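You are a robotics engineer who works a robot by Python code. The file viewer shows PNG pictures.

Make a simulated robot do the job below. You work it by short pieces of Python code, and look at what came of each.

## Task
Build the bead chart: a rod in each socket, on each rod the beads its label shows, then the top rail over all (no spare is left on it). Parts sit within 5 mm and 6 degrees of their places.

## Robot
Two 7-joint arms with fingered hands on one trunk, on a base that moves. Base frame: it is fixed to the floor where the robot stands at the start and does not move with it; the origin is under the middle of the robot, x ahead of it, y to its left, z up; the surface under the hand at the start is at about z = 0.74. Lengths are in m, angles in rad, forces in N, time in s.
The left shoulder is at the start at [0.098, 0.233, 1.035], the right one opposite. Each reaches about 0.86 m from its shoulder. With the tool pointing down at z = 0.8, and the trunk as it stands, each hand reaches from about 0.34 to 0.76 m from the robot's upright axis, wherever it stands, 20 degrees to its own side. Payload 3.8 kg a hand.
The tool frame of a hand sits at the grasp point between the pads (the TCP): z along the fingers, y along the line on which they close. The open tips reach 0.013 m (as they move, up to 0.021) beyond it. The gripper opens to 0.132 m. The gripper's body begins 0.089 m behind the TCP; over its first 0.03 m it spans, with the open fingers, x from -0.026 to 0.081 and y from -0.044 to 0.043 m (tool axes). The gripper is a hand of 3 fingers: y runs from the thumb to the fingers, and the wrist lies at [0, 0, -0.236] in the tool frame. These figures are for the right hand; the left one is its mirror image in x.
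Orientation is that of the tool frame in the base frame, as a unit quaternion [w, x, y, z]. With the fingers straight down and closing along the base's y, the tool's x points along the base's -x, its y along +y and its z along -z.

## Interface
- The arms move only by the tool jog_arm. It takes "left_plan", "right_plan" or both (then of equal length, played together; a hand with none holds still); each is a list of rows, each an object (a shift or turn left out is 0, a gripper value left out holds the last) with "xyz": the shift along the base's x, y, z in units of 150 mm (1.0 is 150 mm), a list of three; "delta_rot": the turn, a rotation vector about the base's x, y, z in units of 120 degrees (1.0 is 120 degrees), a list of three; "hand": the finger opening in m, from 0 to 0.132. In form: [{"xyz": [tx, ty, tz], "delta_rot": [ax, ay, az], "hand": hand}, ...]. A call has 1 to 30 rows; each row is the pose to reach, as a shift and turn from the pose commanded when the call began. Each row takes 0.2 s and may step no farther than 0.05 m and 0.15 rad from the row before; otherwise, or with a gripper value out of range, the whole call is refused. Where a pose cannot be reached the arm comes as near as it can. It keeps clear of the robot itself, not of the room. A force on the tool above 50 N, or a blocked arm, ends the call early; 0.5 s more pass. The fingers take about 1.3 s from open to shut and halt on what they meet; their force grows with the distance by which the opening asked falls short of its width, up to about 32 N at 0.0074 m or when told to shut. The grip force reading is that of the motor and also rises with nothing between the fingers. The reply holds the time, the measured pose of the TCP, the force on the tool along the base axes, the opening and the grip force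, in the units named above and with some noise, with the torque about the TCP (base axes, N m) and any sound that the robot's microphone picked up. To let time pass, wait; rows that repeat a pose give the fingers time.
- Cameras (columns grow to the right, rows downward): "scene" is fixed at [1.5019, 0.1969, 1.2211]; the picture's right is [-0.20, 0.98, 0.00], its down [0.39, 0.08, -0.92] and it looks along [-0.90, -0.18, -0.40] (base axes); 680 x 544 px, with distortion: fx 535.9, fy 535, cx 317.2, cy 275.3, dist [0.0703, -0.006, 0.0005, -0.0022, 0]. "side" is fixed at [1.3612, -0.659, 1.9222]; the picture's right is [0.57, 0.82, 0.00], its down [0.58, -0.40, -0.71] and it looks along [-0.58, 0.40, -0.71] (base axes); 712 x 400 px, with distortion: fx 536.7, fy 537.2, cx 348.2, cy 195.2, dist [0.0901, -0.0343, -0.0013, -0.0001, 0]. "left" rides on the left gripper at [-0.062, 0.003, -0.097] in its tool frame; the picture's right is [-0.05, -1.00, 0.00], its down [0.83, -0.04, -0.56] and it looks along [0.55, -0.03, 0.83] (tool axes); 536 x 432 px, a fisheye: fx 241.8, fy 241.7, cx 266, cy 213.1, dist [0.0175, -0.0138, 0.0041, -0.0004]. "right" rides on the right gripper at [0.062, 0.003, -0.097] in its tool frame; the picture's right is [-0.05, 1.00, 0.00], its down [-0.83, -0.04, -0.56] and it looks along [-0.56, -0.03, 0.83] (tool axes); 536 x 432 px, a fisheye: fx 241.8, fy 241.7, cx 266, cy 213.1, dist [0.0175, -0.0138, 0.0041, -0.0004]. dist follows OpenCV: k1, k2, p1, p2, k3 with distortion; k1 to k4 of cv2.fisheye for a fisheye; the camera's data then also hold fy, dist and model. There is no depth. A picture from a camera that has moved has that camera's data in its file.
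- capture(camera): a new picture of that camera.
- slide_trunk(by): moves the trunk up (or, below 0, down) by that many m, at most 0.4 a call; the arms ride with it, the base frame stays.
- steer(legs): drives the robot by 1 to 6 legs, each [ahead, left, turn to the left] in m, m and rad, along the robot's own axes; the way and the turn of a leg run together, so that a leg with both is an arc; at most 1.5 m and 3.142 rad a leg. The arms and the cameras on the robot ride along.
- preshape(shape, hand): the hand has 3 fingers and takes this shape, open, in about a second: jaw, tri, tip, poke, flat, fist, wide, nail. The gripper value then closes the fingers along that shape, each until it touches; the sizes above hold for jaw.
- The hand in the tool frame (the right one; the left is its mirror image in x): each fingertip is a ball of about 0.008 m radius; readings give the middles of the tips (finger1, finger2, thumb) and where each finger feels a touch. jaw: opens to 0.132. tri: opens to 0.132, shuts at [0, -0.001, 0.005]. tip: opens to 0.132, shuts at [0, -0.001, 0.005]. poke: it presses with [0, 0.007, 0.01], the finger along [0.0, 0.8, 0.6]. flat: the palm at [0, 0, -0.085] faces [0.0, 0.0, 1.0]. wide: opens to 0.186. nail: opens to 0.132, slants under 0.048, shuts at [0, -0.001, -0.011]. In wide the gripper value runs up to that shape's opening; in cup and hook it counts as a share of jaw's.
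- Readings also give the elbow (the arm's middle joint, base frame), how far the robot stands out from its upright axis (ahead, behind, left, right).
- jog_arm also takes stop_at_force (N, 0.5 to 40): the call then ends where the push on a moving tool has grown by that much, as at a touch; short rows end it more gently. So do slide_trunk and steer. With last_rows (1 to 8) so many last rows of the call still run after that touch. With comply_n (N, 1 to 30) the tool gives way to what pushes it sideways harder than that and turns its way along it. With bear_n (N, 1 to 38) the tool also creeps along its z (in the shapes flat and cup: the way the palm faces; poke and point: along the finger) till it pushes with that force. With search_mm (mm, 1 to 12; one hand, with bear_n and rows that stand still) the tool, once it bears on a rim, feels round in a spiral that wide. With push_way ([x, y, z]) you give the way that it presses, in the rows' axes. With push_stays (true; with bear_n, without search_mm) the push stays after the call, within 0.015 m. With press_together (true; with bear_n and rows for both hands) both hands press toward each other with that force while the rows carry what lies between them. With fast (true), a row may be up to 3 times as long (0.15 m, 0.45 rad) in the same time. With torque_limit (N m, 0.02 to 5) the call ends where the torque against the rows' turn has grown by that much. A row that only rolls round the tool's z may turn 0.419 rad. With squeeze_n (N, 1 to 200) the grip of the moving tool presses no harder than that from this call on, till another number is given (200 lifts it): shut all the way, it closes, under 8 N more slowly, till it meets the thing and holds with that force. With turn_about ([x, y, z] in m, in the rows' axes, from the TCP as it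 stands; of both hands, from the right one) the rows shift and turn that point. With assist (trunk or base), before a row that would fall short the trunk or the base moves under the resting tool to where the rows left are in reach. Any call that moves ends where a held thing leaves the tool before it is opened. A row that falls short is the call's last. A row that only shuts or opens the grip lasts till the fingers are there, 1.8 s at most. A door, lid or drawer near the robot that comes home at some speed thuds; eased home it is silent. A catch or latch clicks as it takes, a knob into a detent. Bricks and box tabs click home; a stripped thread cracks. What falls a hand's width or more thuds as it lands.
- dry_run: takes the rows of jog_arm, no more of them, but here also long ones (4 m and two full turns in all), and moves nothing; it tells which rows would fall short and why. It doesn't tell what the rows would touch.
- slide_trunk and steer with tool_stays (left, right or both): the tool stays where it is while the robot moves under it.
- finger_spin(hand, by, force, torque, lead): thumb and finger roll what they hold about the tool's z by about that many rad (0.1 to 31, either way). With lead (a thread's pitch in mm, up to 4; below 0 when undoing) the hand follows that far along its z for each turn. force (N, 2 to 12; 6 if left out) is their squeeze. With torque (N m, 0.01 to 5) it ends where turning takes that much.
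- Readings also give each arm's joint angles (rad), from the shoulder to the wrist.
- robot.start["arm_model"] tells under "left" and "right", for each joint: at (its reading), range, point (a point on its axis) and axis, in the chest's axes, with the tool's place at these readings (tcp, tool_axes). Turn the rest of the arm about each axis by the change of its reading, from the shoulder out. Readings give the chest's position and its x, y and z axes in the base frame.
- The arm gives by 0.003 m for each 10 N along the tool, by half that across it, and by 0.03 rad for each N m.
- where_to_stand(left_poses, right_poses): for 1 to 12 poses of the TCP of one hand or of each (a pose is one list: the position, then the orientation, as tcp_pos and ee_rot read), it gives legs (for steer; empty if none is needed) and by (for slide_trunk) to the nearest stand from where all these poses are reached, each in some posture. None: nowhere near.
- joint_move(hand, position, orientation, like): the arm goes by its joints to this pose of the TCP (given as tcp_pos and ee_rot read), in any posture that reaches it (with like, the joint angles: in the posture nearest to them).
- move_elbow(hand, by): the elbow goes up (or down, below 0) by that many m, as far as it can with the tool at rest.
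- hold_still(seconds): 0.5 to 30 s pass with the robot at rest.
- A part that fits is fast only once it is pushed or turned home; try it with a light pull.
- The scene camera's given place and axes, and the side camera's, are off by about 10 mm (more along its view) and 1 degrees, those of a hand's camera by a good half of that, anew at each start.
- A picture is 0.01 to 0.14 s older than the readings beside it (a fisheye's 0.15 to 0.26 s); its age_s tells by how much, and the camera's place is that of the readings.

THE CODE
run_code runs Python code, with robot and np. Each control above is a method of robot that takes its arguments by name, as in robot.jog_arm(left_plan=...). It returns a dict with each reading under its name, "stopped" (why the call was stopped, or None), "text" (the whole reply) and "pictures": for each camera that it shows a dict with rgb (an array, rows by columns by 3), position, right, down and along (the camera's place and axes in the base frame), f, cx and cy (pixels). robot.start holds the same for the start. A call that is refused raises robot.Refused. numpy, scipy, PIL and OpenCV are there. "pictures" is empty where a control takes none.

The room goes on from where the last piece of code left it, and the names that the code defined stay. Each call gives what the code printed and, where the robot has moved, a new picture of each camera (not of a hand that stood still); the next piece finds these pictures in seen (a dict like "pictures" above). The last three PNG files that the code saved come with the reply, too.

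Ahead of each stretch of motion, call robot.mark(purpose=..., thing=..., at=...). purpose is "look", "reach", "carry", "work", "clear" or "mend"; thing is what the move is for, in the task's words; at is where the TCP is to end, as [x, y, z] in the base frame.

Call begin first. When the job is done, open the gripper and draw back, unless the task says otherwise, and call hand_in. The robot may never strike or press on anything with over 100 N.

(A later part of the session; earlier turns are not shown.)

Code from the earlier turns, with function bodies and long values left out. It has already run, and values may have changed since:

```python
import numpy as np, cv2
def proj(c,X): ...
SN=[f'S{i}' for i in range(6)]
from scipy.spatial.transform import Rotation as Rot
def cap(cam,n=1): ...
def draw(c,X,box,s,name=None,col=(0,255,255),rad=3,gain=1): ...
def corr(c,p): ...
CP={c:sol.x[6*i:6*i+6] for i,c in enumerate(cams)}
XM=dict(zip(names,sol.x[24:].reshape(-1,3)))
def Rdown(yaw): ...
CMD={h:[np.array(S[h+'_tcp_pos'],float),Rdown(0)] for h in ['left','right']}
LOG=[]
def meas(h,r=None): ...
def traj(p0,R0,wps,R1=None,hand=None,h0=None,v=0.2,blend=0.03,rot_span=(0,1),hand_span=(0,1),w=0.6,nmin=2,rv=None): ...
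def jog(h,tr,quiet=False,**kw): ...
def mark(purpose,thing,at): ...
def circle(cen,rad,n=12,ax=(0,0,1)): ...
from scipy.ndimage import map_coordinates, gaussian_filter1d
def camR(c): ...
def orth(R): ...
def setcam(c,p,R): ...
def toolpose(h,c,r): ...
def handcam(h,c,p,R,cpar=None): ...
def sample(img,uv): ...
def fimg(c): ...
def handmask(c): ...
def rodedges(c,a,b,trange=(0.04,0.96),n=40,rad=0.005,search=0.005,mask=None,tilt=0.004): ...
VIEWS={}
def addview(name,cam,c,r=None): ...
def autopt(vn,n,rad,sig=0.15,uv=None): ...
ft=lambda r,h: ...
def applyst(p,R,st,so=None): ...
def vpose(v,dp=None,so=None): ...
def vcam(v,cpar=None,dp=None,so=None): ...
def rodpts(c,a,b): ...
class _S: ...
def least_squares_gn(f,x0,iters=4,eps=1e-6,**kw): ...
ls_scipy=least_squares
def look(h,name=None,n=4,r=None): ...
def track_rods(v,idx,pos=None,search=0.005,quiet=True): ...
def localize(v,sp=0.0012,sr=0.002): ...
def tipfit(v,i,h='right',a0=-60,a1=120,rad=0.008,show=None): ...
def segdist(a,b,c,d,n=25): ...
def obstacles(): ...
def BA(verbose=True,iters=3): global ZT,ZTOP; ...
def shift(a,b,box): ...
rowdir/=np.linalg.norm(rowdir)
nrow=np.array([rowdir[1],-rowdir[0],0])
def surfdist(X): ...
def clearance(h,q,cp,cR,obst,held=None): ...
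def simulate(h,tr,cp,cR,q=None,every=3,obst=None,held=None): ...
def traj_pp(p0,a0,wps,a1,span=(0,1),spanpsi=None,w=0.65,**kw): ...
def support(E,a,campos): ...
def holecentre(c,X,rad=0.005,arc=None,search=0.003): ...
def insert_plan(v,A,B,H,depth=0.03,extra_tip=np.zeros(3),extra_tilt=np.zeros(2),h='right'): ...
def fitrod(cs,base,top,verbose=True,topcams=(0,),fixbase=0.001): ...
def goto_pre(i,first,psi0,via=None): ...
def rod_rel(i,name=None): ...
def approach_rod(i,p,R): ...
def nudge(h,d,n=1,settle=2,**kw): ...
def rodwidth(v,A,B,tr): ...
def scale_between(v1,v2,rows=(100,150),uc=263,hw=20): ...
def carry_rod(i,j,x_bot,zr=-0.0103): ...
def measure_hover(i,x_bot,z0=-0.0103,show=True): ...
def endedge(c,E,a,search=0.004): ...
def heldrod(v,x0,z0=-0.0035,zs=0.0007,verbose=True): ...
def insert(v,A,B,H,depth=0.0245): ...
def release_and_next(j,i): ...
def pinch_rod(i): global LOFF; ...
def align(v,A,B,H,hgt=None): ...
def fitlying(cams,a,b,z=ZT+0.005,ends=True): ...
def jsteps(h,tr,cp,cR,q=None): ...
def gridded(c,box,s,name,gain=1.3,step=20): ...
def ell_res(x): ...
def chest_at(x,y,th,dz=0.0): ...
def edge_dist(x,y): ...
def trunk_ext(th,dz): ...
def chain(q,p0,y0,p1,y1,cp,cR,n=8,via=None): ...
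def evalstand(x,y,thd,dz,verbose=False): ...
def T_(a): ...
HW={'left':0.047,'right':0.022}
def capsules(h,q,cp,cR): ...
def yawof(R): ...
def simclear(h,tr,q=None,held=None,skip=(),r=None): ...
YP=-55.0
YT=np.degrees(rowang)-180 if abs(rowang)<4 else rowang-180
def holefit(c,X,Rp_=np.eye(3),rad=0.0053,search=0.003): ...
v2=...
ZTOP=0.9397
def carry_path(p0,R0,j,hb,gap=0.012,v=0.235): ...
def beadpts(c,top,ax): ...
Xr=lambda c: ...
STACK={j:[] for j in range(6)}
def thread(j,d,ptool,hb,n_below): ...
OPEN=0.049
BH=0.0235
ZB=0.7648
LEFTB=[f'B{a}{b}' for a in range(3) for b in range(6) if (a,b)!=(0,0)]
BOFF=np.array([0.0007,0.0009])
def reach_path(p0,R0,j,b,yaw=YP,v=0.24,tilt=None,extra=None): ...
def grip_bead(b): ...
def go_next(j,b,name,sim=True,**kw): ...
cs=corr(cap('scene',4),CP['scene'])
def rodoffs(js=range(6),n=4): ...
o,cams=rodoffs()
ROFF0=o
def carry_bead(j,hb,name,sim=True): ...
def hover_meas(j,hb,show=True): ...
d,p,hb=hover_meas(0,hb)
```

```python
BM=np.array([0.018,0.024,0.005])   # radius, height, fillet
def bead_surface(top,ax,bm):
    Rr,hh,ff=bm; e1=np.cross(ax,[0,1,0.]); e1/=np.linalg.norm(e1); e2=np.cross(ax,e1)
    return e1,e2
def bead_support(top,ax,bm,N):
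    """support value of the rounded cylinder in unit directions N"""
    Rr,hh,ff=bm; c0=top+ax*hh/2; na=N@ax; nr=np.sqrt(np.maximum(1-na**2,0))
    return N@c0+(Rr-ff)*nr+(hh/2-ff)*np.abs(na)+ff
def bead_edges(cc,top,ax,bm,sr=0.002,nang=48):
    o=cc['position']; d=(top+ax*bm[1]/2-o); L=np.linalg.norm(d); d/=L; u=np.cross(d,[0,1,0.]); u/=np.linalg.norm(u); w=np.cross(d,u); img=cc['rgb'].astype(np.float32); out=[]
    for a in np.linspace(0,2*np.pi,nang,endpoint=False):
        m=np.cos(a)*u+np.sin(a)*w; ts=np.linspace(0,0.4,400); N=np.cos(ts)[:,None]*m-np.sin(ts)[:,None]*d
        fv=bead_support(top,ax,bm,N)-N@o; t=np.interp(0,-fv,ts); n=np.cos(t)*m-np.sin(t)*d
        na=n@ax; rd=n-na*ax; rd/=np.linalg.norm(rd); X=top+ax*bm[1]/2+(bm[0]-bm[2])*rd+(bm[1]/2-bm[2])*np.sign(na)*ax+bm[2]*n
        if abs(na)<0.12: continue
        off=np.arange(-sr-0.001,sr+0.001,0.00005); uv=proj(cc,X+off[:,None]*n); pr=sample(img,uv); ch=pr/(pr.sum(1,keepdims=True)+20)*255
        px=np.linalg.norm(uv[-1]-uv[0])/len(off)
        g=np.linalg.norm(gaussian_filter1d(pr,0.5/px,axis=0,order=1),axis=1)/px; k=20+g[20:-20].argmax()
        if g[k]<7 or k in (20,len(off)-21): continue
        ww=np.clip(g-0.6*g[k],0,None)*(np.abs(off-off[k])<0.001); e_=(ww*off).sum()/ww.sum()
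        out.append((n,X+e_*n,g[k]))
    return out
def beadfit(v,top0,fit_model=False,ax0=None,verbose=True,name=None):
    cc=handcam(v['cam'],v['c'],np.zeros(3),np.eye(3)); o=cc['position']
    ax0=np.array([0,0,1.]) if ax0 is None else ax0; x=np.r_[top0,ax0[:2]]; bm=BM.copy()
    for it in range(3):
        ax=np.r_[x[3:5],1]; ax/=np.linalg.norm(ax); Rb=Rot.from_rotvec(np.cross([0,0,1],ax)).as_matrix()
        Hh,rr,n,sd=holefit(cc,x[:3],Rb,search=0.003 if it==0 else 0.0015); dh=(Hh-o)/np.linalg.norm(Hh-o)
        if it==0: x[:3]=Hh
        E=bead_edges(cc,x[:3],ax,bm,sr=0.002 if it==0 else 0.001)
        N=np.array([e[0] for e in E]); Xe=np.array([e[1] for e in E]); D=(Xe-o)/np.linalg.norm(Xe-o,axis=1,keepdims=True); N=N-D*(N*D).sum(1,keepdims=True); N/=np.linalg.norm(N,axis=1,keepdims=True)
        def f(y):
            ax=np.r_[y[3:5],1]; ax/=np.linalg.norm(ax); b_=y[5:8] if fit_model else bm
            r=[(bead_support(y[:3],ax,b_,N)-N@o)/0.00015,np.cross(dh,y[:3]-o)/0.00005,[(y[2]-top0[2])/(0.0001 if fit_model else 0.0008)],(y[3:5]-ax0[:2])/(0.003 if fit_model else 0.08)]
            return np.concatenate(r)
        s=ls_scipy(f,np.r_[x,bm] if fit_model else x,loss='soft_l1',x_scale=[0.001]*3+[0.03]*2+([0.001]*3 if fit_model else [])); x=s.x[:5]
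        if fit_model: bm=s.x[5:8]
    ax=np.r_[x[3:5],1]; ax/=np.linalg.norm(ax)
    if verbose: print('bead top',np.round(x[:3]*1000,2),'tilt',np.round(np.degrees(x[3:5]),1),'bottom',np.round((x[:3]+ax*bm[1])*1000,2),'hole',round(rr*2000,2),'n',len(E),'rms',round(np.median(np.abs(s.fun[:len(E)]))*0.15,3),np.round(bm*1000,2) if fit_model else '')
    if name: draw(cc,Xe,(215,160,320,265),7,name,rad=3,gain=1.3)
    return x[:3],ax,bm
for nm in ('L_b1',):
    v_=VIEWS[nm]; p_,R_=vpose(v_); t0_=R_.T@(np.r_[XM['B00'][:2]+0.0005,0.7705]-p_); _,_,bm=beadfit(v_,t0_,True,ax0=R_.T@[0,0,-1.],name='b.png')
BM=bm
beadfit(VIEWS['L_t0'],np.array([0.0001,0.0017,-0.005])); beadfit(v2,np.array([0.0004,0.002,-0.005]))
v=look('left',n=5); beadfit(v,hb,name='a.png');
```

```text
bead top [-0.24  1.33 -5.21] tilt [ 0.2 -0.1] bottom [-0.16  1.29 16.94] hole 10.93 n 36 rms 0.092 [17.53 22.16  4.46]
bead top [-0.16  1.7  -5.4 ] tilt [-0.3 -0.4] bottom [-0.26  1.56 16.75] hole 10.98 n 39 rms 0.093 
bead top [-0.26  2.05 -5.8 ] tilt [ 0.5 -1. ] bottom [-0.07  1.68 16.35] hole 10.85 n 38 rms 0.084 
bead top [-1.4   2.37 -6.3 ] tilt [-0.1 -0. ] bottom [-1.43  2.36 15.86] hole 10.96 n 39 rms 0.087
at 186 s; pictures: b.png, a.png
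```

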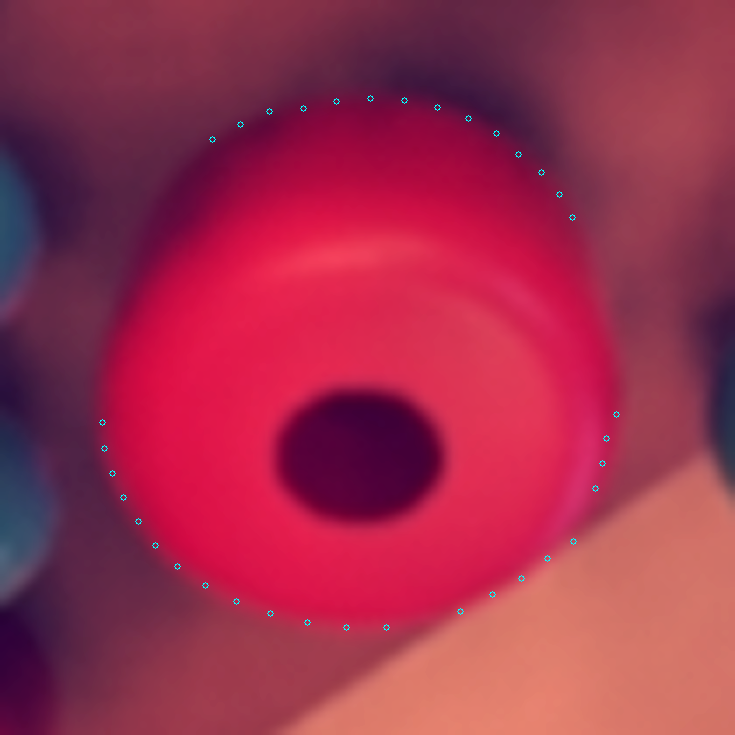

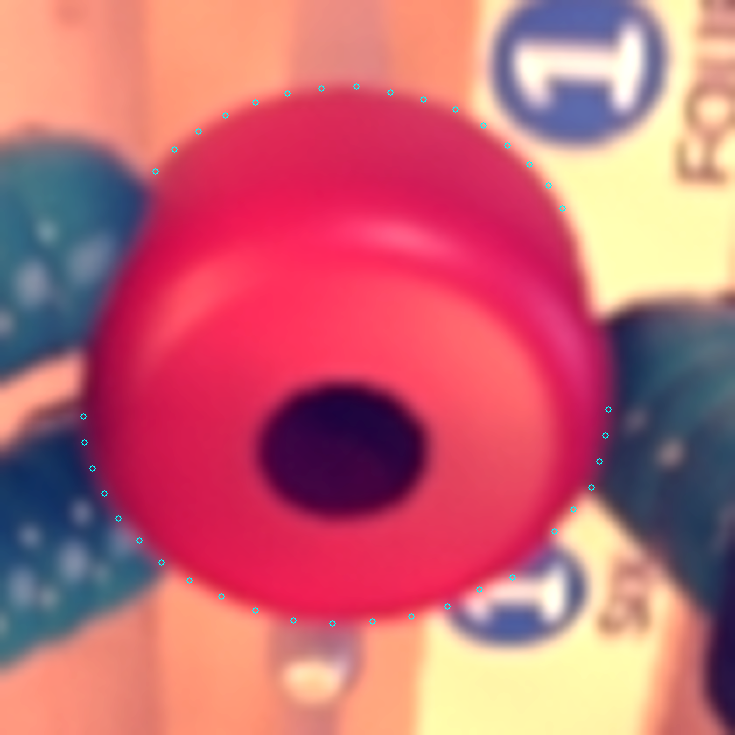

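```python
BH=0.0222
def hover_meas(j,hb,show=True):
    v=look('left',n=5); c=vcam(v); p,R=vpose(v); s=XM[SN[j]]
    top,ax,_=beadfit(v,hb); bot=p+R@(top+ax*BH); d=(s-bot)[:2]+[0.0001,0.0002]
    t0=(BH*len(STACK[j])+0.012)/0.165; lat=None
    if t0<0.6:
        E=rodedges(c,s,s+[0,0,0.165],trange=(t0,0.75),n=16,search=0.003,tilt=0.003)
        if E is not None and len(E)>=8 and 0.009<np.median(E[:,3])<0.011:
            lat=np.median(E[:,4]); d=d-nrow[:2]*np.clip(lat,-0.002,0.002)*0.5
    print('gap',round((bot[2]-ZTOP)*1000,1),'corr',np.round(d*1000,1),'shaft',None if lat is None else round(lat*1000,1),'world tilt',np.round(np.degrees((R@ax)[:2]),1))
    if show: draw(c,np.r_[Xr(c),beadpts(c,p+R@top,R@ax)],(200,10,340,330),3,'a.png',rad=2,gain=1.3)
    assert np.abs(top-hb).max()<0.002 and np.abs(ax[:2]).max()<0.06 and np.abs(d).max()<0.0055 and bot[2]-ZTOP>0.007
    return d,p,top
def thread(j,d,ptool,hb,b):
    p0,R0=CMD['left']; off=ptool-p0; n_below=len(STACK[j])
    zend=max(ZTOP-0.075, 0.7746+BH*(n_below+1)+0.003+hb[2])   # TCP height
    zs=[ptool[2]-0.003,ptool[2]-0.008]+list(np.linspace(ptool[2]-0.008,zend,int(np.ceil((ptool[2]-0.008-zend)/0.015))+1)[1:])
    tr=[(np.r_[(p0[:2]+np.array(d)*(0.85 if k==0 else 1)),z-off[2]],R0,None) for k,z in enumerate(zs)]
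    r=jog('left',tr,stop_at_force=2.5)
    ok=r['left_tcp_pos'][2]<zend+0.006 and r.get('left_touch') is not None
    print('threaded' if ok else 'STOPPED EARLY', 'TCP z',r['left_tcp_pos'][2],'end',round(zend,4)); assert ok
    STACK[j].append(b); return r
d,p,hb=hover_meas(0,hb); r=thread(0,d,p,hb,'B01')
```

```text
bead top [-1.41  2.38 -6.31] tilt [-0.1 -0.1] bottom [-1.43  2.36 15.85] hole 10.95 n 39 rms 0.088 
gap 13.0 corr [ 0.9 -0.1] shaft -1.3 world tilt [ 0.  -0.4]
t=190.7 left p=[ 0.313  -0.3466  0.8645] err_mm=[-1.1  1.  -1.1] rot_err=[ 0.002  0.001 -0.   ] F=[1.3, 0.5, -0.5] T=[0.03, -0.02, 0.03] w=0.0275 gf=5.4 stop=None
    left_touch: [[-0.0108, 0.0171, 0.0052], [0.0099, 0.0152, 0.0055], [-0.0026, -0.0155, 0.0037]] | left joints allow a turn about the tool's z of: [1.571, -4.363]
threaded TCP z 0.8645 end 0.8647
at 191 s; pictures: scene, left, side, a.png
```

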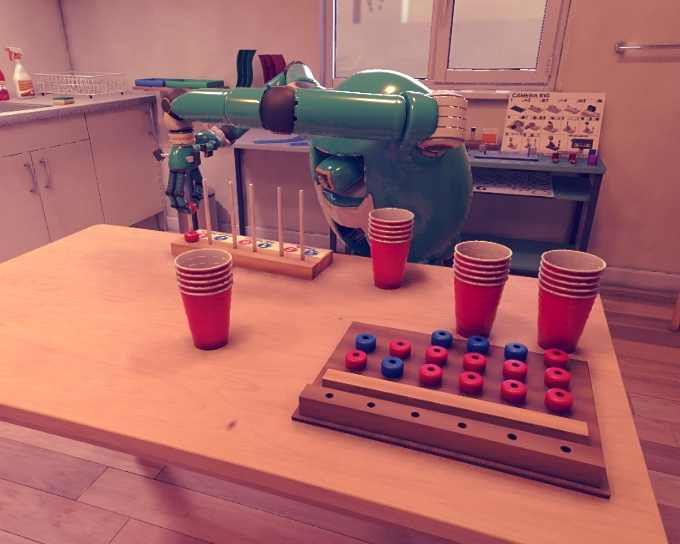

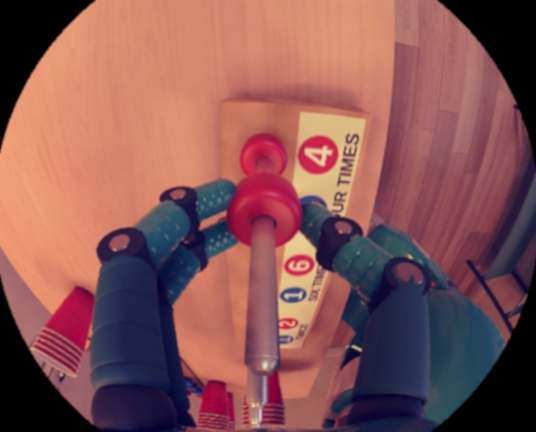

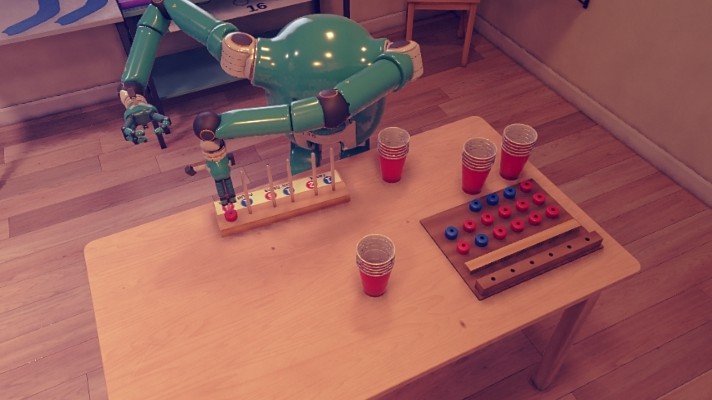

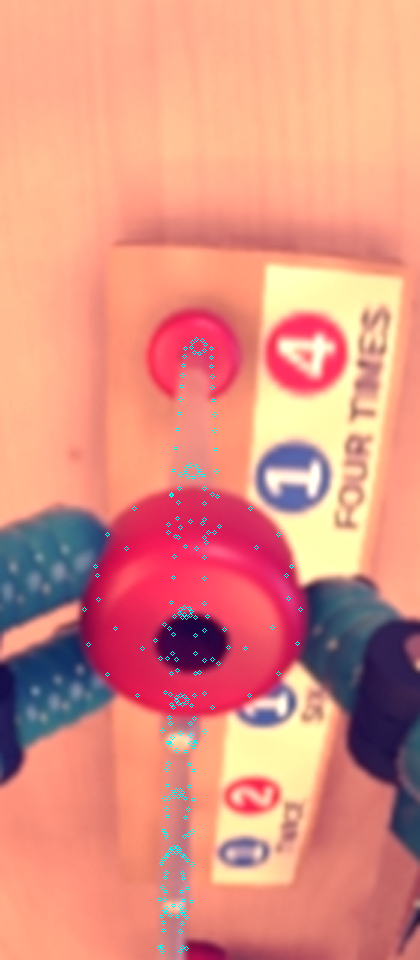

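```python
COL={b:('blue bead' if b in ('B02','B03','B04','B10','B21') else 'red bead') for b in [f'B{a}{c_}' for a in range(3) for c_ in range(6)]}
def check_rod(j):
    o,cams=rodoffs(); dv={}
    for nm in cams:
        if (j,nm) in o and (j,nm) in ROFF0 and abs(ROFF0[(j,nm)])<0.003:
            others=[o[(k,nm)]-ROFF0[(k,nm)] for k in range(6) if k!=j and (k,nm) in o and (k,nm) in ROFF0]
            dv[nm]=round(float(o[(j,nm)]-ROFF0[(j,nm)]-(np.median(others) if others else 0))*1000,1)
    print('rod',j,'moved',dv); return dv
def cycle(jprev,b,j,**kw):
    print('-----',b,'->',SN[j])
    go_next(jprev,b,COL[b],**kw); hb=grip_bead(b); dv=check_rod(j)
    assert not dv or np.median(np.abs(list(dv.values())))<1.5
    carry_bead(j,hb,COL[b]); d,p,hb=hover_meas(j,hb,show=False); return thread(j,d,p,hb,b)
r=cycle(0,'B11',0)
```

```text
----- B11 -> S0
sim 23 rows err 0.0001 margin (0.28, 6, 2) step 0.24 [('table', (0.01, 'f1b', 21)), ('set0', (0.019, 'f1b', 0)), ('set1', (0.046, 'thb', 3)), ('set2', (0.072, 'thb', 5)), ('cupB', (0.081, 'brk', 18))] elbow [0.6  0.43 1.13]
t=196.9 left p=[0.7258 0.1902 0.766 ] err_mm=[0.6 0.1 1.2] rot_err=[-0.005  0.003 -0.005] F=[0.1, 0.0, -0.1] T=[0.02, 0.01, -0.01] w=0.0481 gf=0.1 stop=None
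    left joints allow a turn about the tool's z of: [1.571, -4.189]
bead in tool [-1.3  0.2 -4.6] 10.79 36 0.03 map err [ 1.2 -0.6]
held [-0.9  2.5 -4.6] 10.98 w 0.0263 gf 5.5 [[-0.0092, 0.0179, 0.005], [0.0088, 0.0155, 0.0054], [-0.0014, -0.0149, 0.0053]]
rod 0 moved {'scene': -0.3, 'side': -0.6, 'right': 0.3}
sim 21 rows err 0.0002 margin (0.29, 6, 16) step 0.23 [('set0', (0.005, 'held', 18)), ('table', (0.019, 'held', 0)), ('set1', (0.047, 'thb', 15)), ('set2', (0.07, 'tha', 13)), ('set3', (0.079, 'tha', 12))] elbow [ 0.41 -0.07  1.16]
t=202.6 left p=[ 0.3142 -0.3458  0.9714] err_mm=[1.5 1.6 2.1] rot_err=[-0.002 -0.001  0.004] F=[-0.5, 0.1, -0.1] T=[0.02, -0.02, -0.02] w=0.0263 gf=5.8 stop=None
    left_mean force: [0.04, 0.08, 0.16] | left_touch: [[-0.0097, 0.0177, 0.0048], [0.0089, 0.0162, 0.004], [-0.0015, -0.0149, 0.0047]] | right_mean force: [0.16, 0.08, 0.26] | left joints allow a turn about the tool's z of: [1.571, -4.538]
bead top [-1.54  2.99 -4.88] tilt [ 1.  -0.2] bottom [-1.16  2.91 17.27] hole 10.93 n 40 rms 0.079 
gap 14.8 corr [-0.8 -0.5] shaft -1.4 world tilt [0.1 0.9]
t=207.4 left p=[ 0.3128 -0.3467  0.8619] err_mm=[ 0.9  1.2 -0.2] rot_err=[-0.002 -0.001  0.004] F=[-0.9, 0.6, 0.6] T=[-0.01, -0.01, -0.04] w=0.0263 gf=5.2 stop=None
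    left_touch: [[-0.0099, 0.0171, 0.0048], [0.0091, 0.0161, 0.0043], [-0.003, -0.0149, 0.0038]] | left joints allow a turn about the tool's z of: [1.571, -4.363]
threaded TCP z 0.8619 end 0.8647
at 207 s; pictures: scene, left, side
```

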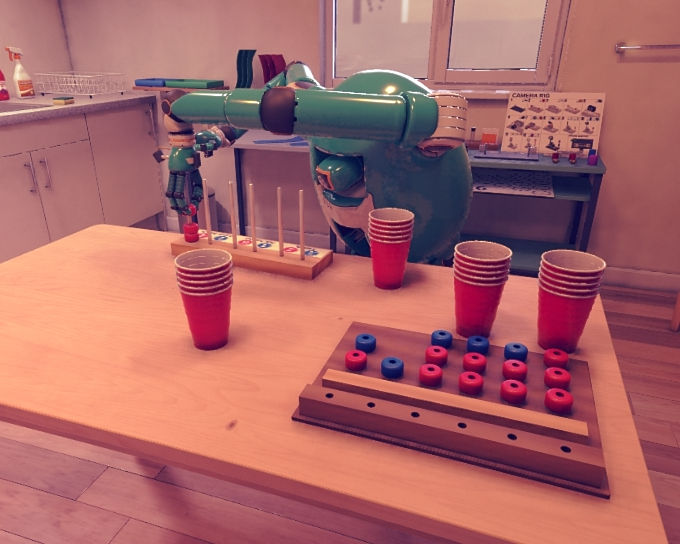

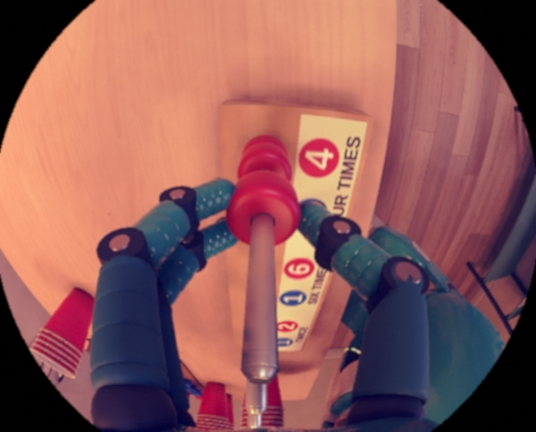

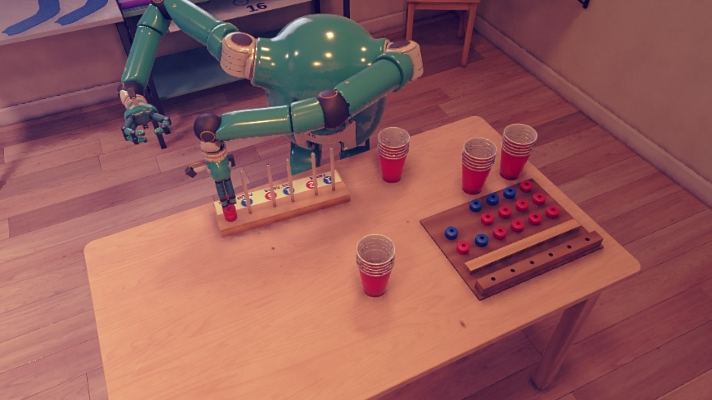

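```python
BOFF=np.array([0.001,0.0001])
def thread(j,d,ptool,hb,b):
    p0,R0=CMD['left']; off=ptool-p0; n_below=len(STACK[j])
    zend=max(ZTOP-0.075, 0.7746+BH*(n_below+1)+0.003+hb[2])   # TCP height
    zs=[p0[2]-0.003,p0[2]-0.008]+list(np.linspace(p0[2]-0.008,zend+0.0005,int(np.ceil((p0[2]-0.008-zend)/0.015))+1)[1:])
    tr=[(np.r_[(p0[:2]+np.array(d)*(0.85 if k==0 else 1)),z],R0,None) for k,z in enumerate(zs)]
    r=jog('left',tr,stop_at_force=2.5)
    ok=r['left_tcp_pos'][2]<zend+0.006 and r.get('left_touch') is not None
    print('threaded' if ok else 'STOPPED EARLY', 'TCP z',r['left_tcp_pos'][2],'end',round(zend,4)); assert ok
    STACK[j].append(b); return r
r=cycle(0,'B20',0)
```

```text
----- B20 -> S0
sim 23 rows err 0.0002 margin (0.28, 6, 2) step 0.23 [('table', (0.01, 'f1b', 21)), ('set0', (0.017, 'f1b', 0)), ('set1', (0.054, 'thb', 4)), ('set2', (0.071, 'thb', 5)), ('cupD', (0.087, 'f1b', 11))] elbow [0.64 0.37 1.1 ]
t=213.4 left p=[0.7719 0.1213 0.7648] err_mm=[-0.3  1.2  0. ] rot_err=[-0.004  0.002 -0.003] F=[0.3, -0.6, -0.5] T=[0.0, -0.03, 0.0] w=0.0476 gf=0.0 stop=None
    left joints allow a turn about the tool's z of: [1.571, -4.363]
bead in tool [-2.1 -0.1 -6.2] 10.36 36 0.03 map err [ 0.4 -1.5]
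held [ 0.5  2.5 -6.2] 10.9 w 0.0289 gf 8.0 [[-0.0089, 0.0169, 0.0045], [0.0084, 0.0177, 0.0041], [-0.0006, -0.0144, 0.0038]]
rod 0 moved {'scene': -1.6, 'side': -1.5, 'right': 1.6}
Traceback (most recent call last):
  File "code126", line 11, in <module>
    r=cycle(0,'B20',0)
  File "code125", line 12, in cycle
    assert not dv or np.median(np.abs(list(dv.values())))<1.5
           ^^^^^^^^^^^^^^^^^^^^^^^^^^^^^^^^^^^^^^^^^^^^^^^^^^
AssertionError
at 215 s; pictures: scene, left, side
```

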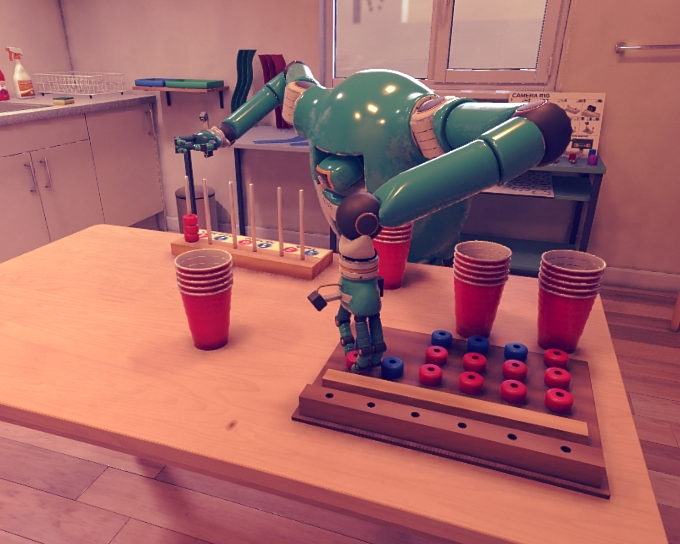

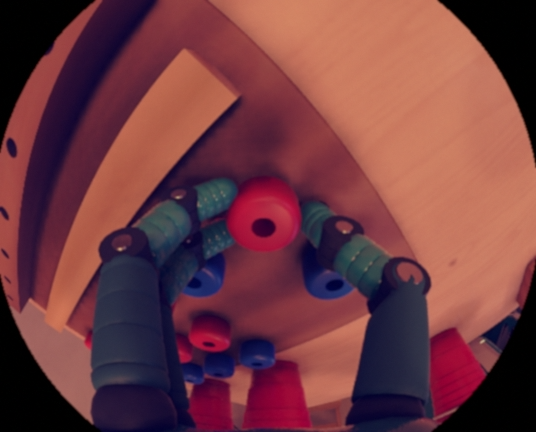

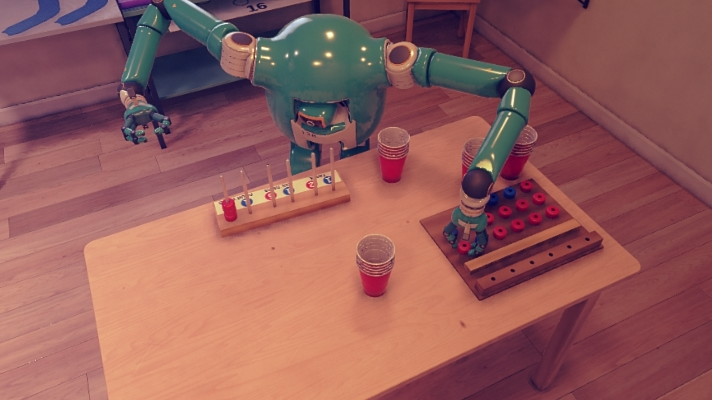

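```python
LEAN={j:np.zeros(2) for j in range(6)}
def check_rod(j):
    o,cams=rodoffs(n=5); A_=[np.eye(2)/0.002]; b_=[np.zeros(2)]; dv={}; s=XM[SN[j]]
    t0=min(0.9,max(0.55,(0.024*len(STACK[j])+0.008)/0.165)); k_=(1+0.07)/((t0+0.965)/2+0.07)
    for nm in cams:
        if (j,nm) in o and (j,nm) in ROFF0 and abs(ROFF0[(j,nm)])<0.003:
            others=[o[(k,nm)]-ROFF0[(k,nm)] for k in range(6) if k!=j and (k,nm) in o and (k,nm) in ROFF0 and not STACK[k]]
            dd=(o[(j,nm)]-ROFF0[(j,nm)]-(np.median(others) if (others and nm=='right') else 0))*k_; dv[nm]=round(float(dd)*1000,1)
            sd=np.cross([0,0,1],s-cams[nm]['position'])[:2]; sd/=np.linalg.norm(sd); w=1/(0.0005 if nm!='right' else 0.0007)
            A_.append(sd[None]*w); b_.append([dd*w])
    LEAN[j]=np.linalg.lstsq(np.vstack(A_),np.concatenate(b_),rcond=None)[0]
    print('rod',j,'moved',dv,'lean',np.round(LEAN[j]*1000,1)); return dv
def carry_path(p0,R0,j,hb,gap=0.012,v=0.235):
    Rt=Rdown(np.radians(YT)); s=XM[SN[j]]+np.r_[LEAN[j],0]
    tgt=np.r_[s[:2],ZTOP+gap+BH]-Rt@hb
    wps=[p0+[0,0,0.05]]
    if p0[1]>0.22: wps=[p0+[0,0,0.045],np.array([max(p0[0]-0.03,0.74),min(p0[1]-0.05,0.23),0.86])]
    mid=np.array([0.60,0.0 if j>=4 else -0.03,0.94]); 
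    wps+=[mid,tgt+0.07*nrow+0.02*rowdir+[0,0,0.012],tgt]
    tr=traj(p0,R0,wps,Rt,v=v,blend=[0.03]+[0.08]*(len(wps)-3)+[0.05],rot_span=(0.1,0.85))
    return tr+[tr[-1]]*2,tgt
def hover_meas(j,hb,show=True):
    v=look('left',n=5); c=vcam(v); p,R=vpose(v); s=XM[SN[j]]; stop=s+np.r_[LEAN[j],0.165]
    top,ax,_=beadfit(v,hb); bot=p+R@(top+ax*BH); d=(stop-bot)[:2]+[0.0001,0.0002]
    t0=(BH*len(STACK[j])+0.012)/0.165; lat=None
    if t0<0.62:
        E=rodedges(c,s,stop,trange=(t0,0.78),n=16,search=0.003,tilt=0.003)
        if E is not None and len(E)>=8 and 0.009<np.median(E[:,3])<0.011:
            lat=np.median(E[:,4]); d=d-nrow[:2]*np.clip(lat,-0.003,0.003)*0.65
    print('gap',round((bot[2]-ZTOP)*1000,1),'corr',np.round(d*1000,1),'shaft',None if lat is None else round(lat*1000,1),'world tilt',np.round(np.degrees((R@ax)[:2]),1))
    draw(c,np.r_[rodpts(c,s,stop),beadpts(c,p+R@top,R@ax)],(215,90,320,290),4,'a.png',rad=2,gain=1.3)
    assert np.abs(top-hb).max()<0.002 and np.abs(ax[:2]).max()<0.06 and np.abs(d).max()<0.0055 and bot[2]-ZTOP>0.007
    return d,p,top
def finish_cycle(b,j,hb):
    dv=check_rod(j); assert np.abs(LEAN[j]).max()<0.0045
    carry_bead(j,hb,COL[b]); d,p,hb=hover_meas(j,hb); return thread(j,d,p,hb,b)
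def cycle(jprev,b,j,**kw):
    global hb
    print('-----',b,'->',SN[j])
    go_next(jprev,b,COL[b],**kw); hb=grip_bead(b); return finish_cycle(b,j,hb)
hb,_,_=beadfit(look('left',n=4),np.array([0.0005,0.0025,-0.0055]))
r=finish_cycle('B20',0,hb)
```

```text
bead top [ 0.57  2.48 -6.17] tilt [ 0.4 -0.1] bottom [ 0.71  2.45 15.98] hole 10.87 n 38 rms 0.113 
rod 0 moved {'scene': -2.0, 'side': -2.0, 'right': 2.1} lean [-0.1  2.1]
sim 20 rows err 0.0001 margin (0.3, 6, 14) step 0.24 [('set0', (0.004, 'held', 17)), ('table', (0.02, 'held', 0)), ('set1', (0.047, 'thb', 14)), ('set2', (0.067, 'thb', 13)), ('set3', (0.079, 'tha', 11))] elbow [ 0.42 -0.07  1.16]
t=219.0 left p=[ 0.3139 -0.3447  0.9656] err_mm=[ 1.7  2.  -2.1] rot_err=[-0.004  0.002 -0.   ] F=[0.5, -0.7, -0.5] T=[-0.01, 0.04, 0.01] w=0.0289 gf=8.5 stop=None
    left_mean force: [0.16, 0.45, -0.11] | left_touch: [[-0.0085, 0.0182, 0.0051], [0.0088, 0.0164, 0.0049], [-0.0013, -0.0157, 0.0039]] | right_mean force: [0.17, -0.22, 0.21] | left joints allow a turn about the tool's z of: [1.571, -4.538]
bead top [ 0.27  3.27 -6.77] tilt [ 0.4 -0.5] bottom [ 0.42  3.06 15.38] hole 10.94 n 39 rms 0.087 
gap 10.5 corr [-1.3 -1.6] shaft -1.0 world tilt [-0.5  0.2]
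t=223.6 left p=[ 0.3097 -0.348   0.8643] err_mm=[-1.2  0.3 -0.9] rot_err=[-0.004  0.002 -0.   ] F=[0.4, 0.3, -0.7] T=[0.01, 0.0, 0.02] w=0.0289 gf=8.6 stop=None
    left_touch: [[-0.009, 0.0175, 0.0048], [0.0085, 0.017, 0.005], [-0.001, -0.0152, 0.004]] | left joints allow a turn about the tool's z of: [1.571, -4.363]
threaded TCP z 0.8643 end 0.8647
at 224 s; pictures: scene, left, side, a.png
```

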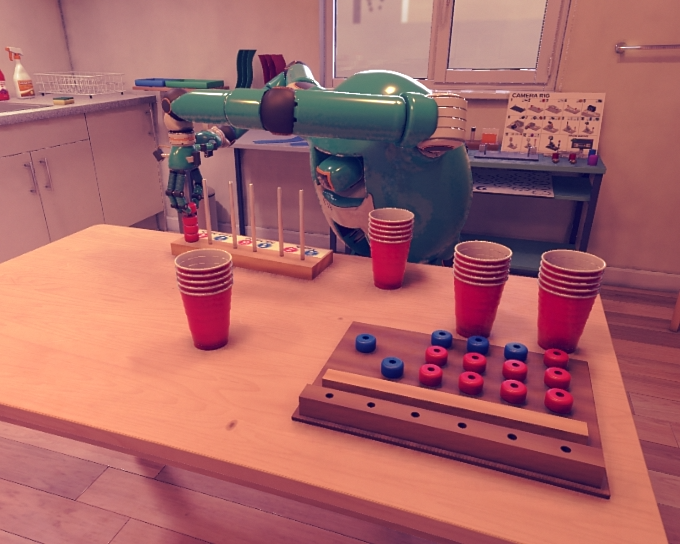

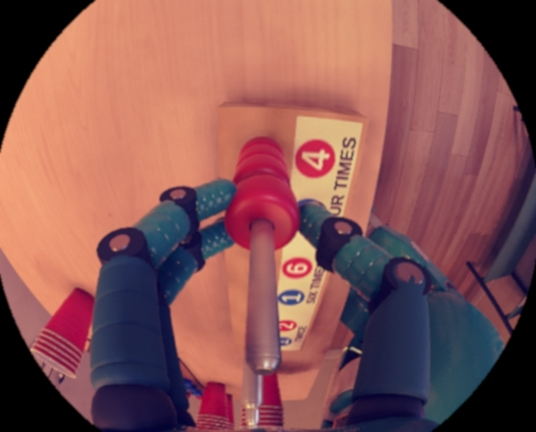

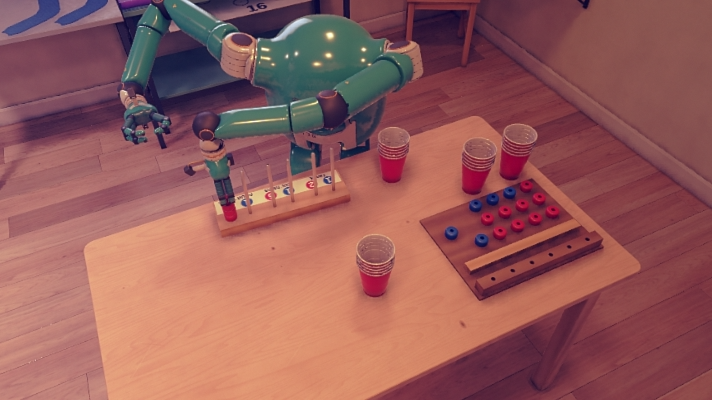

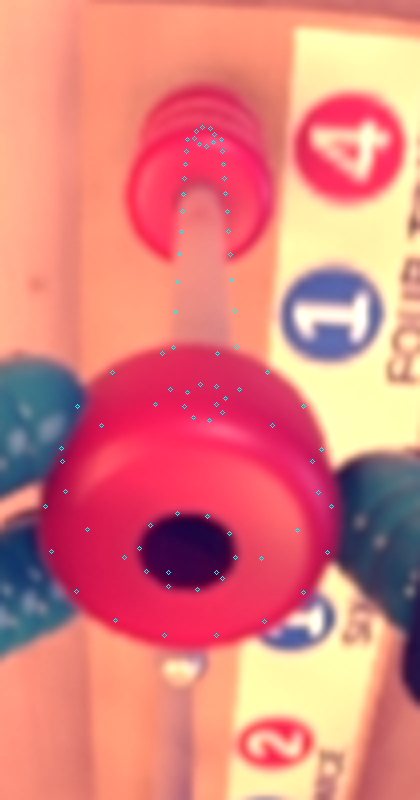

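```python
MOFF=np.array([-0.0004,0.0005])
def thread(j,d,ptool,hb,b):
    p0,R0=CMD['left']; off=(ptool-p0)[:2]-MOFF; n_below=len(STACK[j])
    zend=max(ZTOP-0.075, 0.7746+BH*(n_below+1)+0.003+hb[2])   # TCP height
    zs=[p0[2]-0.003,p0[2]-0.008]+list(np.linspace(p0[2]-0.008,zend+0.0005,int(np.ceil((p0[2]-0.008-zend)/0.015))+1)[1:])
    d0=np.array(d)+0.4*off; d1=np.array(d)+0.7*off-LEAN[j]; tr=[]
    for k,z in enumerate(zs):
        f=np.clip((p0[2]-0.02-z)/(p0[2]-0.02-zend-0.0005),0,1)
        tr.append((np.r_[p0[:2]+(d0+(d1-d0)*f)*(0.85 if k==0 else 1),z],R0,None))
    r=jog('left',tr,stop_at_force=2.5)
    ok=r['left_tcp_pos'][2]<zend+0.006 and r.get('left_touch') is not None
    pe,Re=meas('left',r); print('threaded' if ok else 'STOPPED EARLY', 'TCP z',r['left_tcp_pos'][2],'end',round(zend,4),'hole-axis',np.round((pe+Re@hb-XM[SN[j]])[:2]*1000,1)); assert ok
    STACK[j].append(b); return r
r=cycle(0,'B10',1)
```

```text
----- B10 -> S1
sim 22 rows err 0.0001 margin (0.28, 6, 2) step 0.25 [('table', (0.01, 'f1b', 20)), ('set0', (0.016, 'f2b', 0)), ('set1', (0.045, 'thb', 3)), ('set2', (0.071, 'thb', 5)), ('cupD', (0.088, 'f1b', 10))] elbow [0.62 0.39 1.11]
t=229.4 left p=[0.7157 0.1299 0.7636] err_mm=[ 0.8 -0.4 -1.2] rot_err=[-0.002  0.001 -0.003] F=[0.0, 0.3, -0.2] T=[-0.05, 0.02, 0.02] w=0.0485 gf=0.1 stop=None
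    left joints allow a turn about the tool's z of: [1.745, -4.189]
bead in tool [-2.4  0.4 -7.6] 10.46 36 0.03 map err [ 1.9 -2.5]
held [ 0.8  2.3 -7.6] 10.95 w 0.0285 gf 8.1 [[-0.0092, 0.0169, 0.0045], [0.0089, 0.0172, 0.0047], [-0.0005, -0.0148, 0.0038]]
rod 1 moved {'scene': 0.1, 'side': 0.3, 'right': 0.1} lean [-0.3 -0.2]
sim 19 rows err 0.0 margin (0.31, 6, 13) step 0.16 [('set1', (0.002, 'held', 16)), ('table', (0.019, 'held', 0)), ('set2', (0.052, 'thb', 13)), ('set3', (0.072, 'tha', 11)), ('set4', (0.094, 'tha', 9))] elbow [ 0.48 -0.04  1.17]
Traceback (most recent call last):
  File "code128", line 14, in <module>
    r=cycle(0,'B10',1)
  File "code127", line 40, in cycle
    go_next(jprev,b,COL[b],**kw); hb=grip_bead(b); return finish_cycle(b,j,hb)
                                                          ~~~~~~~~~~~~^^^^^^^^
  File "code127", line 36, in finish_cycle
    carry_bead(j,hb,COL[b]); d,p,hb=hover_meas(j,hb); return thread(j,d,p,hb,b)
    ~~~~~~~~~~^^^^^^^^^^^^^
  File "code122", line 17, in carry_bead
    assert e_<0.002 and all(d>0.012 for on,(d,n,k) in worst.items() if on.startswith('cup')) and all(d>0.003 for on,(d,n,k) in worst.items()), worst
           ^^^^^^^^^^^^^^^^^^^^^^^^^^^^^^^^^^^^^^^^^^^^^^^^^^^^^^^^^^^^^^^^^^^^^^^^^^^^^^^^^^^^^^^^^^^^^^^^^^^^^^^^^^^^^^^^^^^^^^^^^^^^^^^^^^
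AssertionError: {'cupA': (0.117, 'upper', 0), 'cupB': (0.113, 'fore', 0), 'table': (0.019, 'held', 0), 'cupD': (0.095, 'f1b', 7), 'set5': (0.111, 'tha', 8), 'set4': (0.094, 'tha', 9), 'set3': (0.072, 'tha', 11), 'set2': (0.052, 'thb', 13), 'set1': (0.002, 'held', 16), 'set0': (0.116, 'cam', 16)}
at 231 s; pictures: scene, left, side
```

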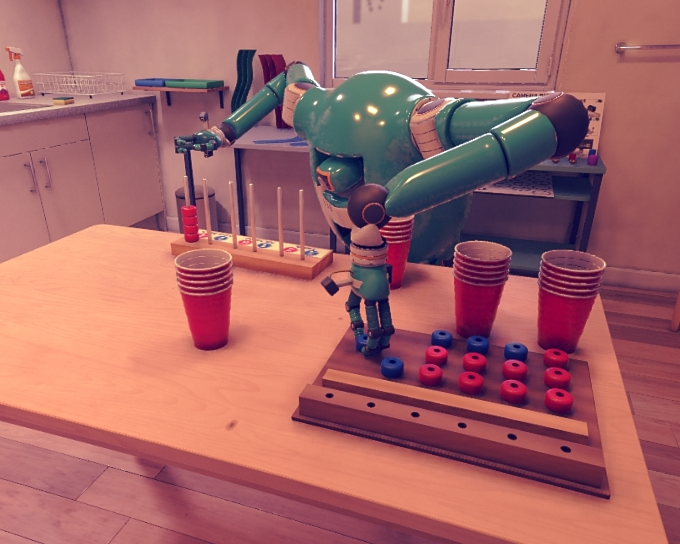

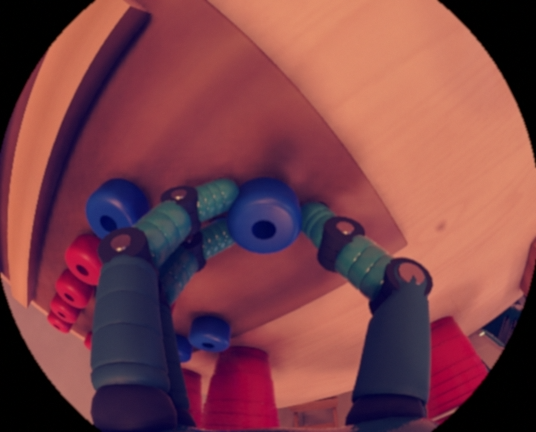

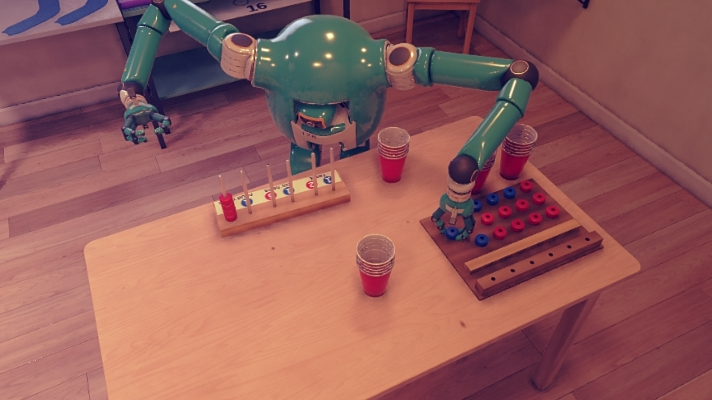

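```python
BOFF=np.array([0.0008,0.0005])
def carry_bead(j,hb,name,sim=True):
    p0,R0=CMD['left']; tr,tgt=carry_path(p0,R0,j,hb); HW['left']=0.03
    if sim:
        q,worst,e_=simclear('left',tr,held=(np.array([0,0,0.0]),np.array([0,0,0.001]),0.018))
        assert e_<0.002 and all(d>0.012 for on,(d,n,k) in worst.items() if on!=f'set{j}' and on!='table'), worst
        s=XM[SN[j]]; assert all(p[2]>tgt[2]-0.0005 for p,_,_ in tr if np.linalg.norm(p[:2]-s[:2])<0.075)
    mark('carry',name,tgt-[0,0,0.105]); r=jog('left',tr); assert not r['stopped']; return r
def grip_bead(b):
    v1=look('left',n=3); p1,R1=vpose(v1); H1,rr,n,sd=holefit(vcam(v1),XM[b]+np.r_[BOFF,0]); t_=R1.T@(H1-p1)
    print('bead in tool',np.round(t_*1000,1),round(rr*2000,2),n,round(sd,2),'map err',np.round((H1-XM[b])[:2]*1000,1))
    assert n>25 and abs(t_[0]+0.0008)<0.004 and abs(t_[1]-0.0012)<0.004 and abs(p1[2]-ZB)<0.0035
    p0,R0=CMD['left']; r=jog('left',[(p0,R0,0.0)],squeeze_n=8,quiet=True)
    print('w',r['left_grip_width'],'gf',r['left_grip_force'],r.get('left_touch'))
    assert r.get('left_touch') and all(t is not None for t in r['left_touch']) and 0.024<r['left_grip_width']<0.036
    LEFTB.remove(b)
    v2=look('left',n=4); p2,R2=vpose(v2); hb,ax,_=beadfit(v2,np.r_[0,0.0022,p2[2]-0.7705],ax0=R2.T@[0,0,-1.]); return hb
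hb,_,_=beadfit(look('left',n=4),np.array([0.0008,0.0023,-0.007]))
r=finish_cycle('B10',1,hb)
```

```text
bead top [ 0.92  2.31 -7.39] tilt [-1.3 -0.3] bottom [ 0.43  2.18 14.76] hole 11.06 n 34 rms 0.056 
rod 1 moved {'scene': 0.0, 'side': 0.5, 'right': 0.0} lean [-0.6 -0.3]
sim 19 rows err 0.0 margin (0.31, 6, 13) step 0.16 [('set1', (0.003, 'held', 16)), ('table', (0.019, 'held', 0)), ('set2', (0.052, 'thb', 13)), ('set3', (0.072, 'tha', 11)), ('set4', (0.094, 'tha', 9))] elbow [ 0.48 -0.04  1.17]
t=235.0 left p=[ 0.3291 -0.2982  0.9662] err_mm=[ 3.7 -1.9 -0.3] rot_err=[-0.004 -0.001 -0.   ] F=[-0.2, -0.8, 0.0] T=[0.0, 0.01, -0.02] w=0.0286 gf=8.3 stop=None
    left_mean force: [-0.06, -0.1, -0.05] | left_touch: [[-0.0091, 0.0173, 0.005], [0.0092, 0.0175, 0.0053], [-0.0006, -0.0157, 0.0034]] | right_mean force: [0.18, 0.09, -0.09] | left joints allow a turn about the tool's z of: [1.745, -4.538]
bead top [ 0.83  2.78 -7.12] tilt [-0.3 -0.5] bottom [ 0.71  2.57 15.03] hole 11.15 n 36 rms 0.047 
gap 12.4 corr [-2.7  1.8] shaft -1.3 world tilt [-0.5 -0.4]
t=239.6 left p=[ 0.3256 -0.294   0.8641] err_mm=[-0.4  1.7 -1.1] rot_err=[-0.004 -0.001 -0.   ] F=[0.2, 0.0, -0.7] T=[-0.02, -0.03, 0.03] w=0.0286 gf=8.0 stop=None
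    left_touch: [[-0.009, 0.0171, 0.0053], [0.0087, 0.0177, 0.0047], [-0.0006, -0.0155, 0.0044]] | left joints allow a turn about the tool's z of: [1.745, -4.712]
threaded TCP z 0.8641 end 0.8647 hole-axis [0.  1.9]
at 240 s; pictures: scene, left, side, a.png
```

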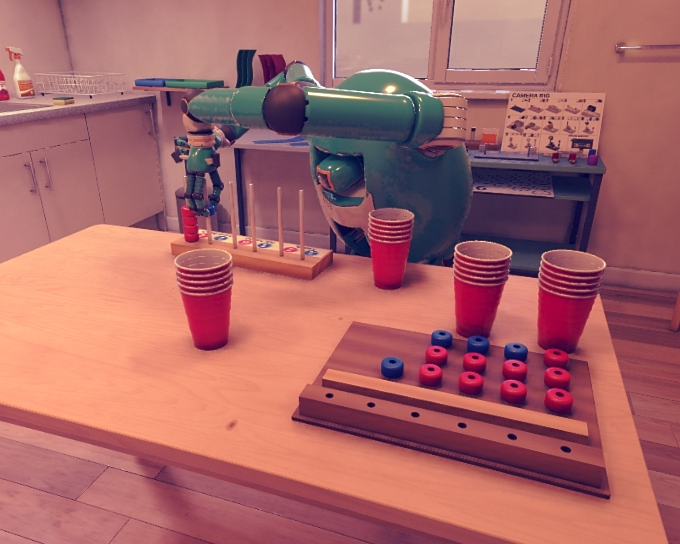

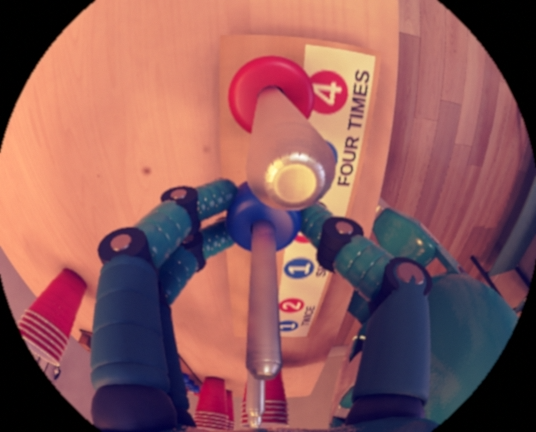

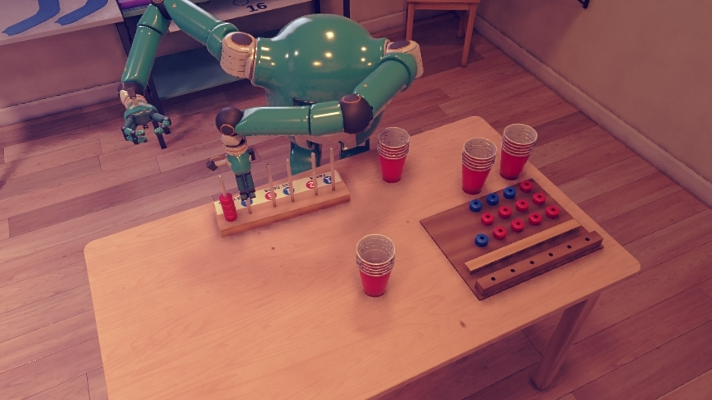

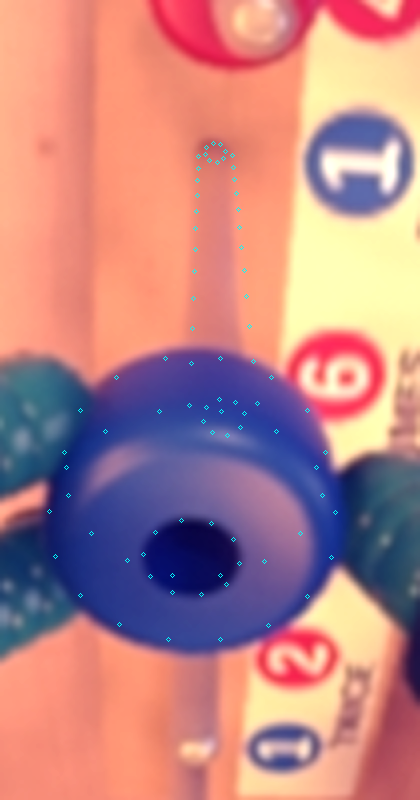

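```python
r=cycle(1,'B21',3)
```

```text
----- B21 -> S3
sim 23 rows err 0.0002 margin (0.31, 6, 3) step 0.16 [('table', (0.01, 'f1b', 21)), ('set1', (0.018, 'f1b', 0)), ('set2', (0.058, 'thb', 4)), ('set0', (0.066, 'cam', 0)), ('set3', (0.086, 'thb', 6))] elbow [0.62 0.4  1.11]
t=245.9 left p=[0.7826 0.1809 0.7645] err_mm=[ 0.4  0.9 -0.3] rot_err=[-0.005  0.003  0.004] F=[-0.3, -0.9, -0.2] T=[0.0, 0.0, 0.01] w=0.0479 gf=0.1 stop=None
    left joints allow a turn about the tool's z of: [1.396, -4.363]
bead in tool [-1.7 -1.  -5.7] 10.72 36 0.03 map err [ 0.7 -1.7]
w 0.0275 gf 5.7 [[-0.01, 0.0155, 0.0061], [0.0094, 0.0151, 0.006], [-0.0015, -0.0173, 0.0032]]
bead top [ 0.32  1.22 -5.28] tilt [-0.5  0.1] bottom [ 0.11  1.25 16.87] hole 11.08 n 36 rms 0.049 
rod 3 moved {'side': -0.0, 'right': -0.1} lean [ 0.1 -0. ]
sim 18 rows err 0.0 margin (0.37, 6, 12) step 0.13 [('set3', (0.005, 'held', 15)), ('table', (0.019, 'held', 0)), ('set4', (0.059, 'thb', 12)), ('set5', (0.088, 'tha', 10)), ('cupD', (0.098, 'f1b', 8))] elbow [0.57 0.04 1.19]
t=251.0 left p=[ 0.3566 -0.1713  0.9684] err_mm=[-2.4  0.9 -0.2] rot_err=[0.    0.    0.004] F=[-1.0, 0.8, -0.1] T=[-0.02, 0.03, 0.01] w=0.0264 gf=6.8 stop=None
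    left_mean force: [-0.32, 0.08, -0.75] | left_touch: [[-0.0088, 0.0161, 0.0065], [0.0089, 0.0149, 0.0047], [-0.0008, -0.0168, 0.0042]] | right_mean force: [0.24, 0.14, 0.05] | left joints allow a turn about the tool's z of: [2.094, -4.189]
bead top [ 0.21  1.47 -5.15] tilt [0.3 0.5] bottom [ 0.34  1.66 17.01] hole 11.2 n 37 rms 0.048 
gap 12.2 corr [1.8 0.4] shaft -0.6 world tilt [0.6 0.2]
t=255.7 left p=[ 0.36   -0.1724  0.8644] err_mm=[ 0.3 -0.2 -0.8] rot_err=[0.    0.    0.004] F=[-0.3, 0.1, -0.1] T=[0.01, 0.0, -0.01] w=0.0267 gf=4.8 stop=None
    left_touch: [[-0.0091, 0.0167, 0.0059], [0.009, 0.0144, 0.0051], [-0.001, -0.0156, 0.0042]] | left joints allow a turn about the tool's z of: [2.094, -4.363]
threaded TCP z 0.8644 end 0.8647 hole-axis [ 1.4 -0.4]
at 256 s; pictures: scene, left, side, a.png
```

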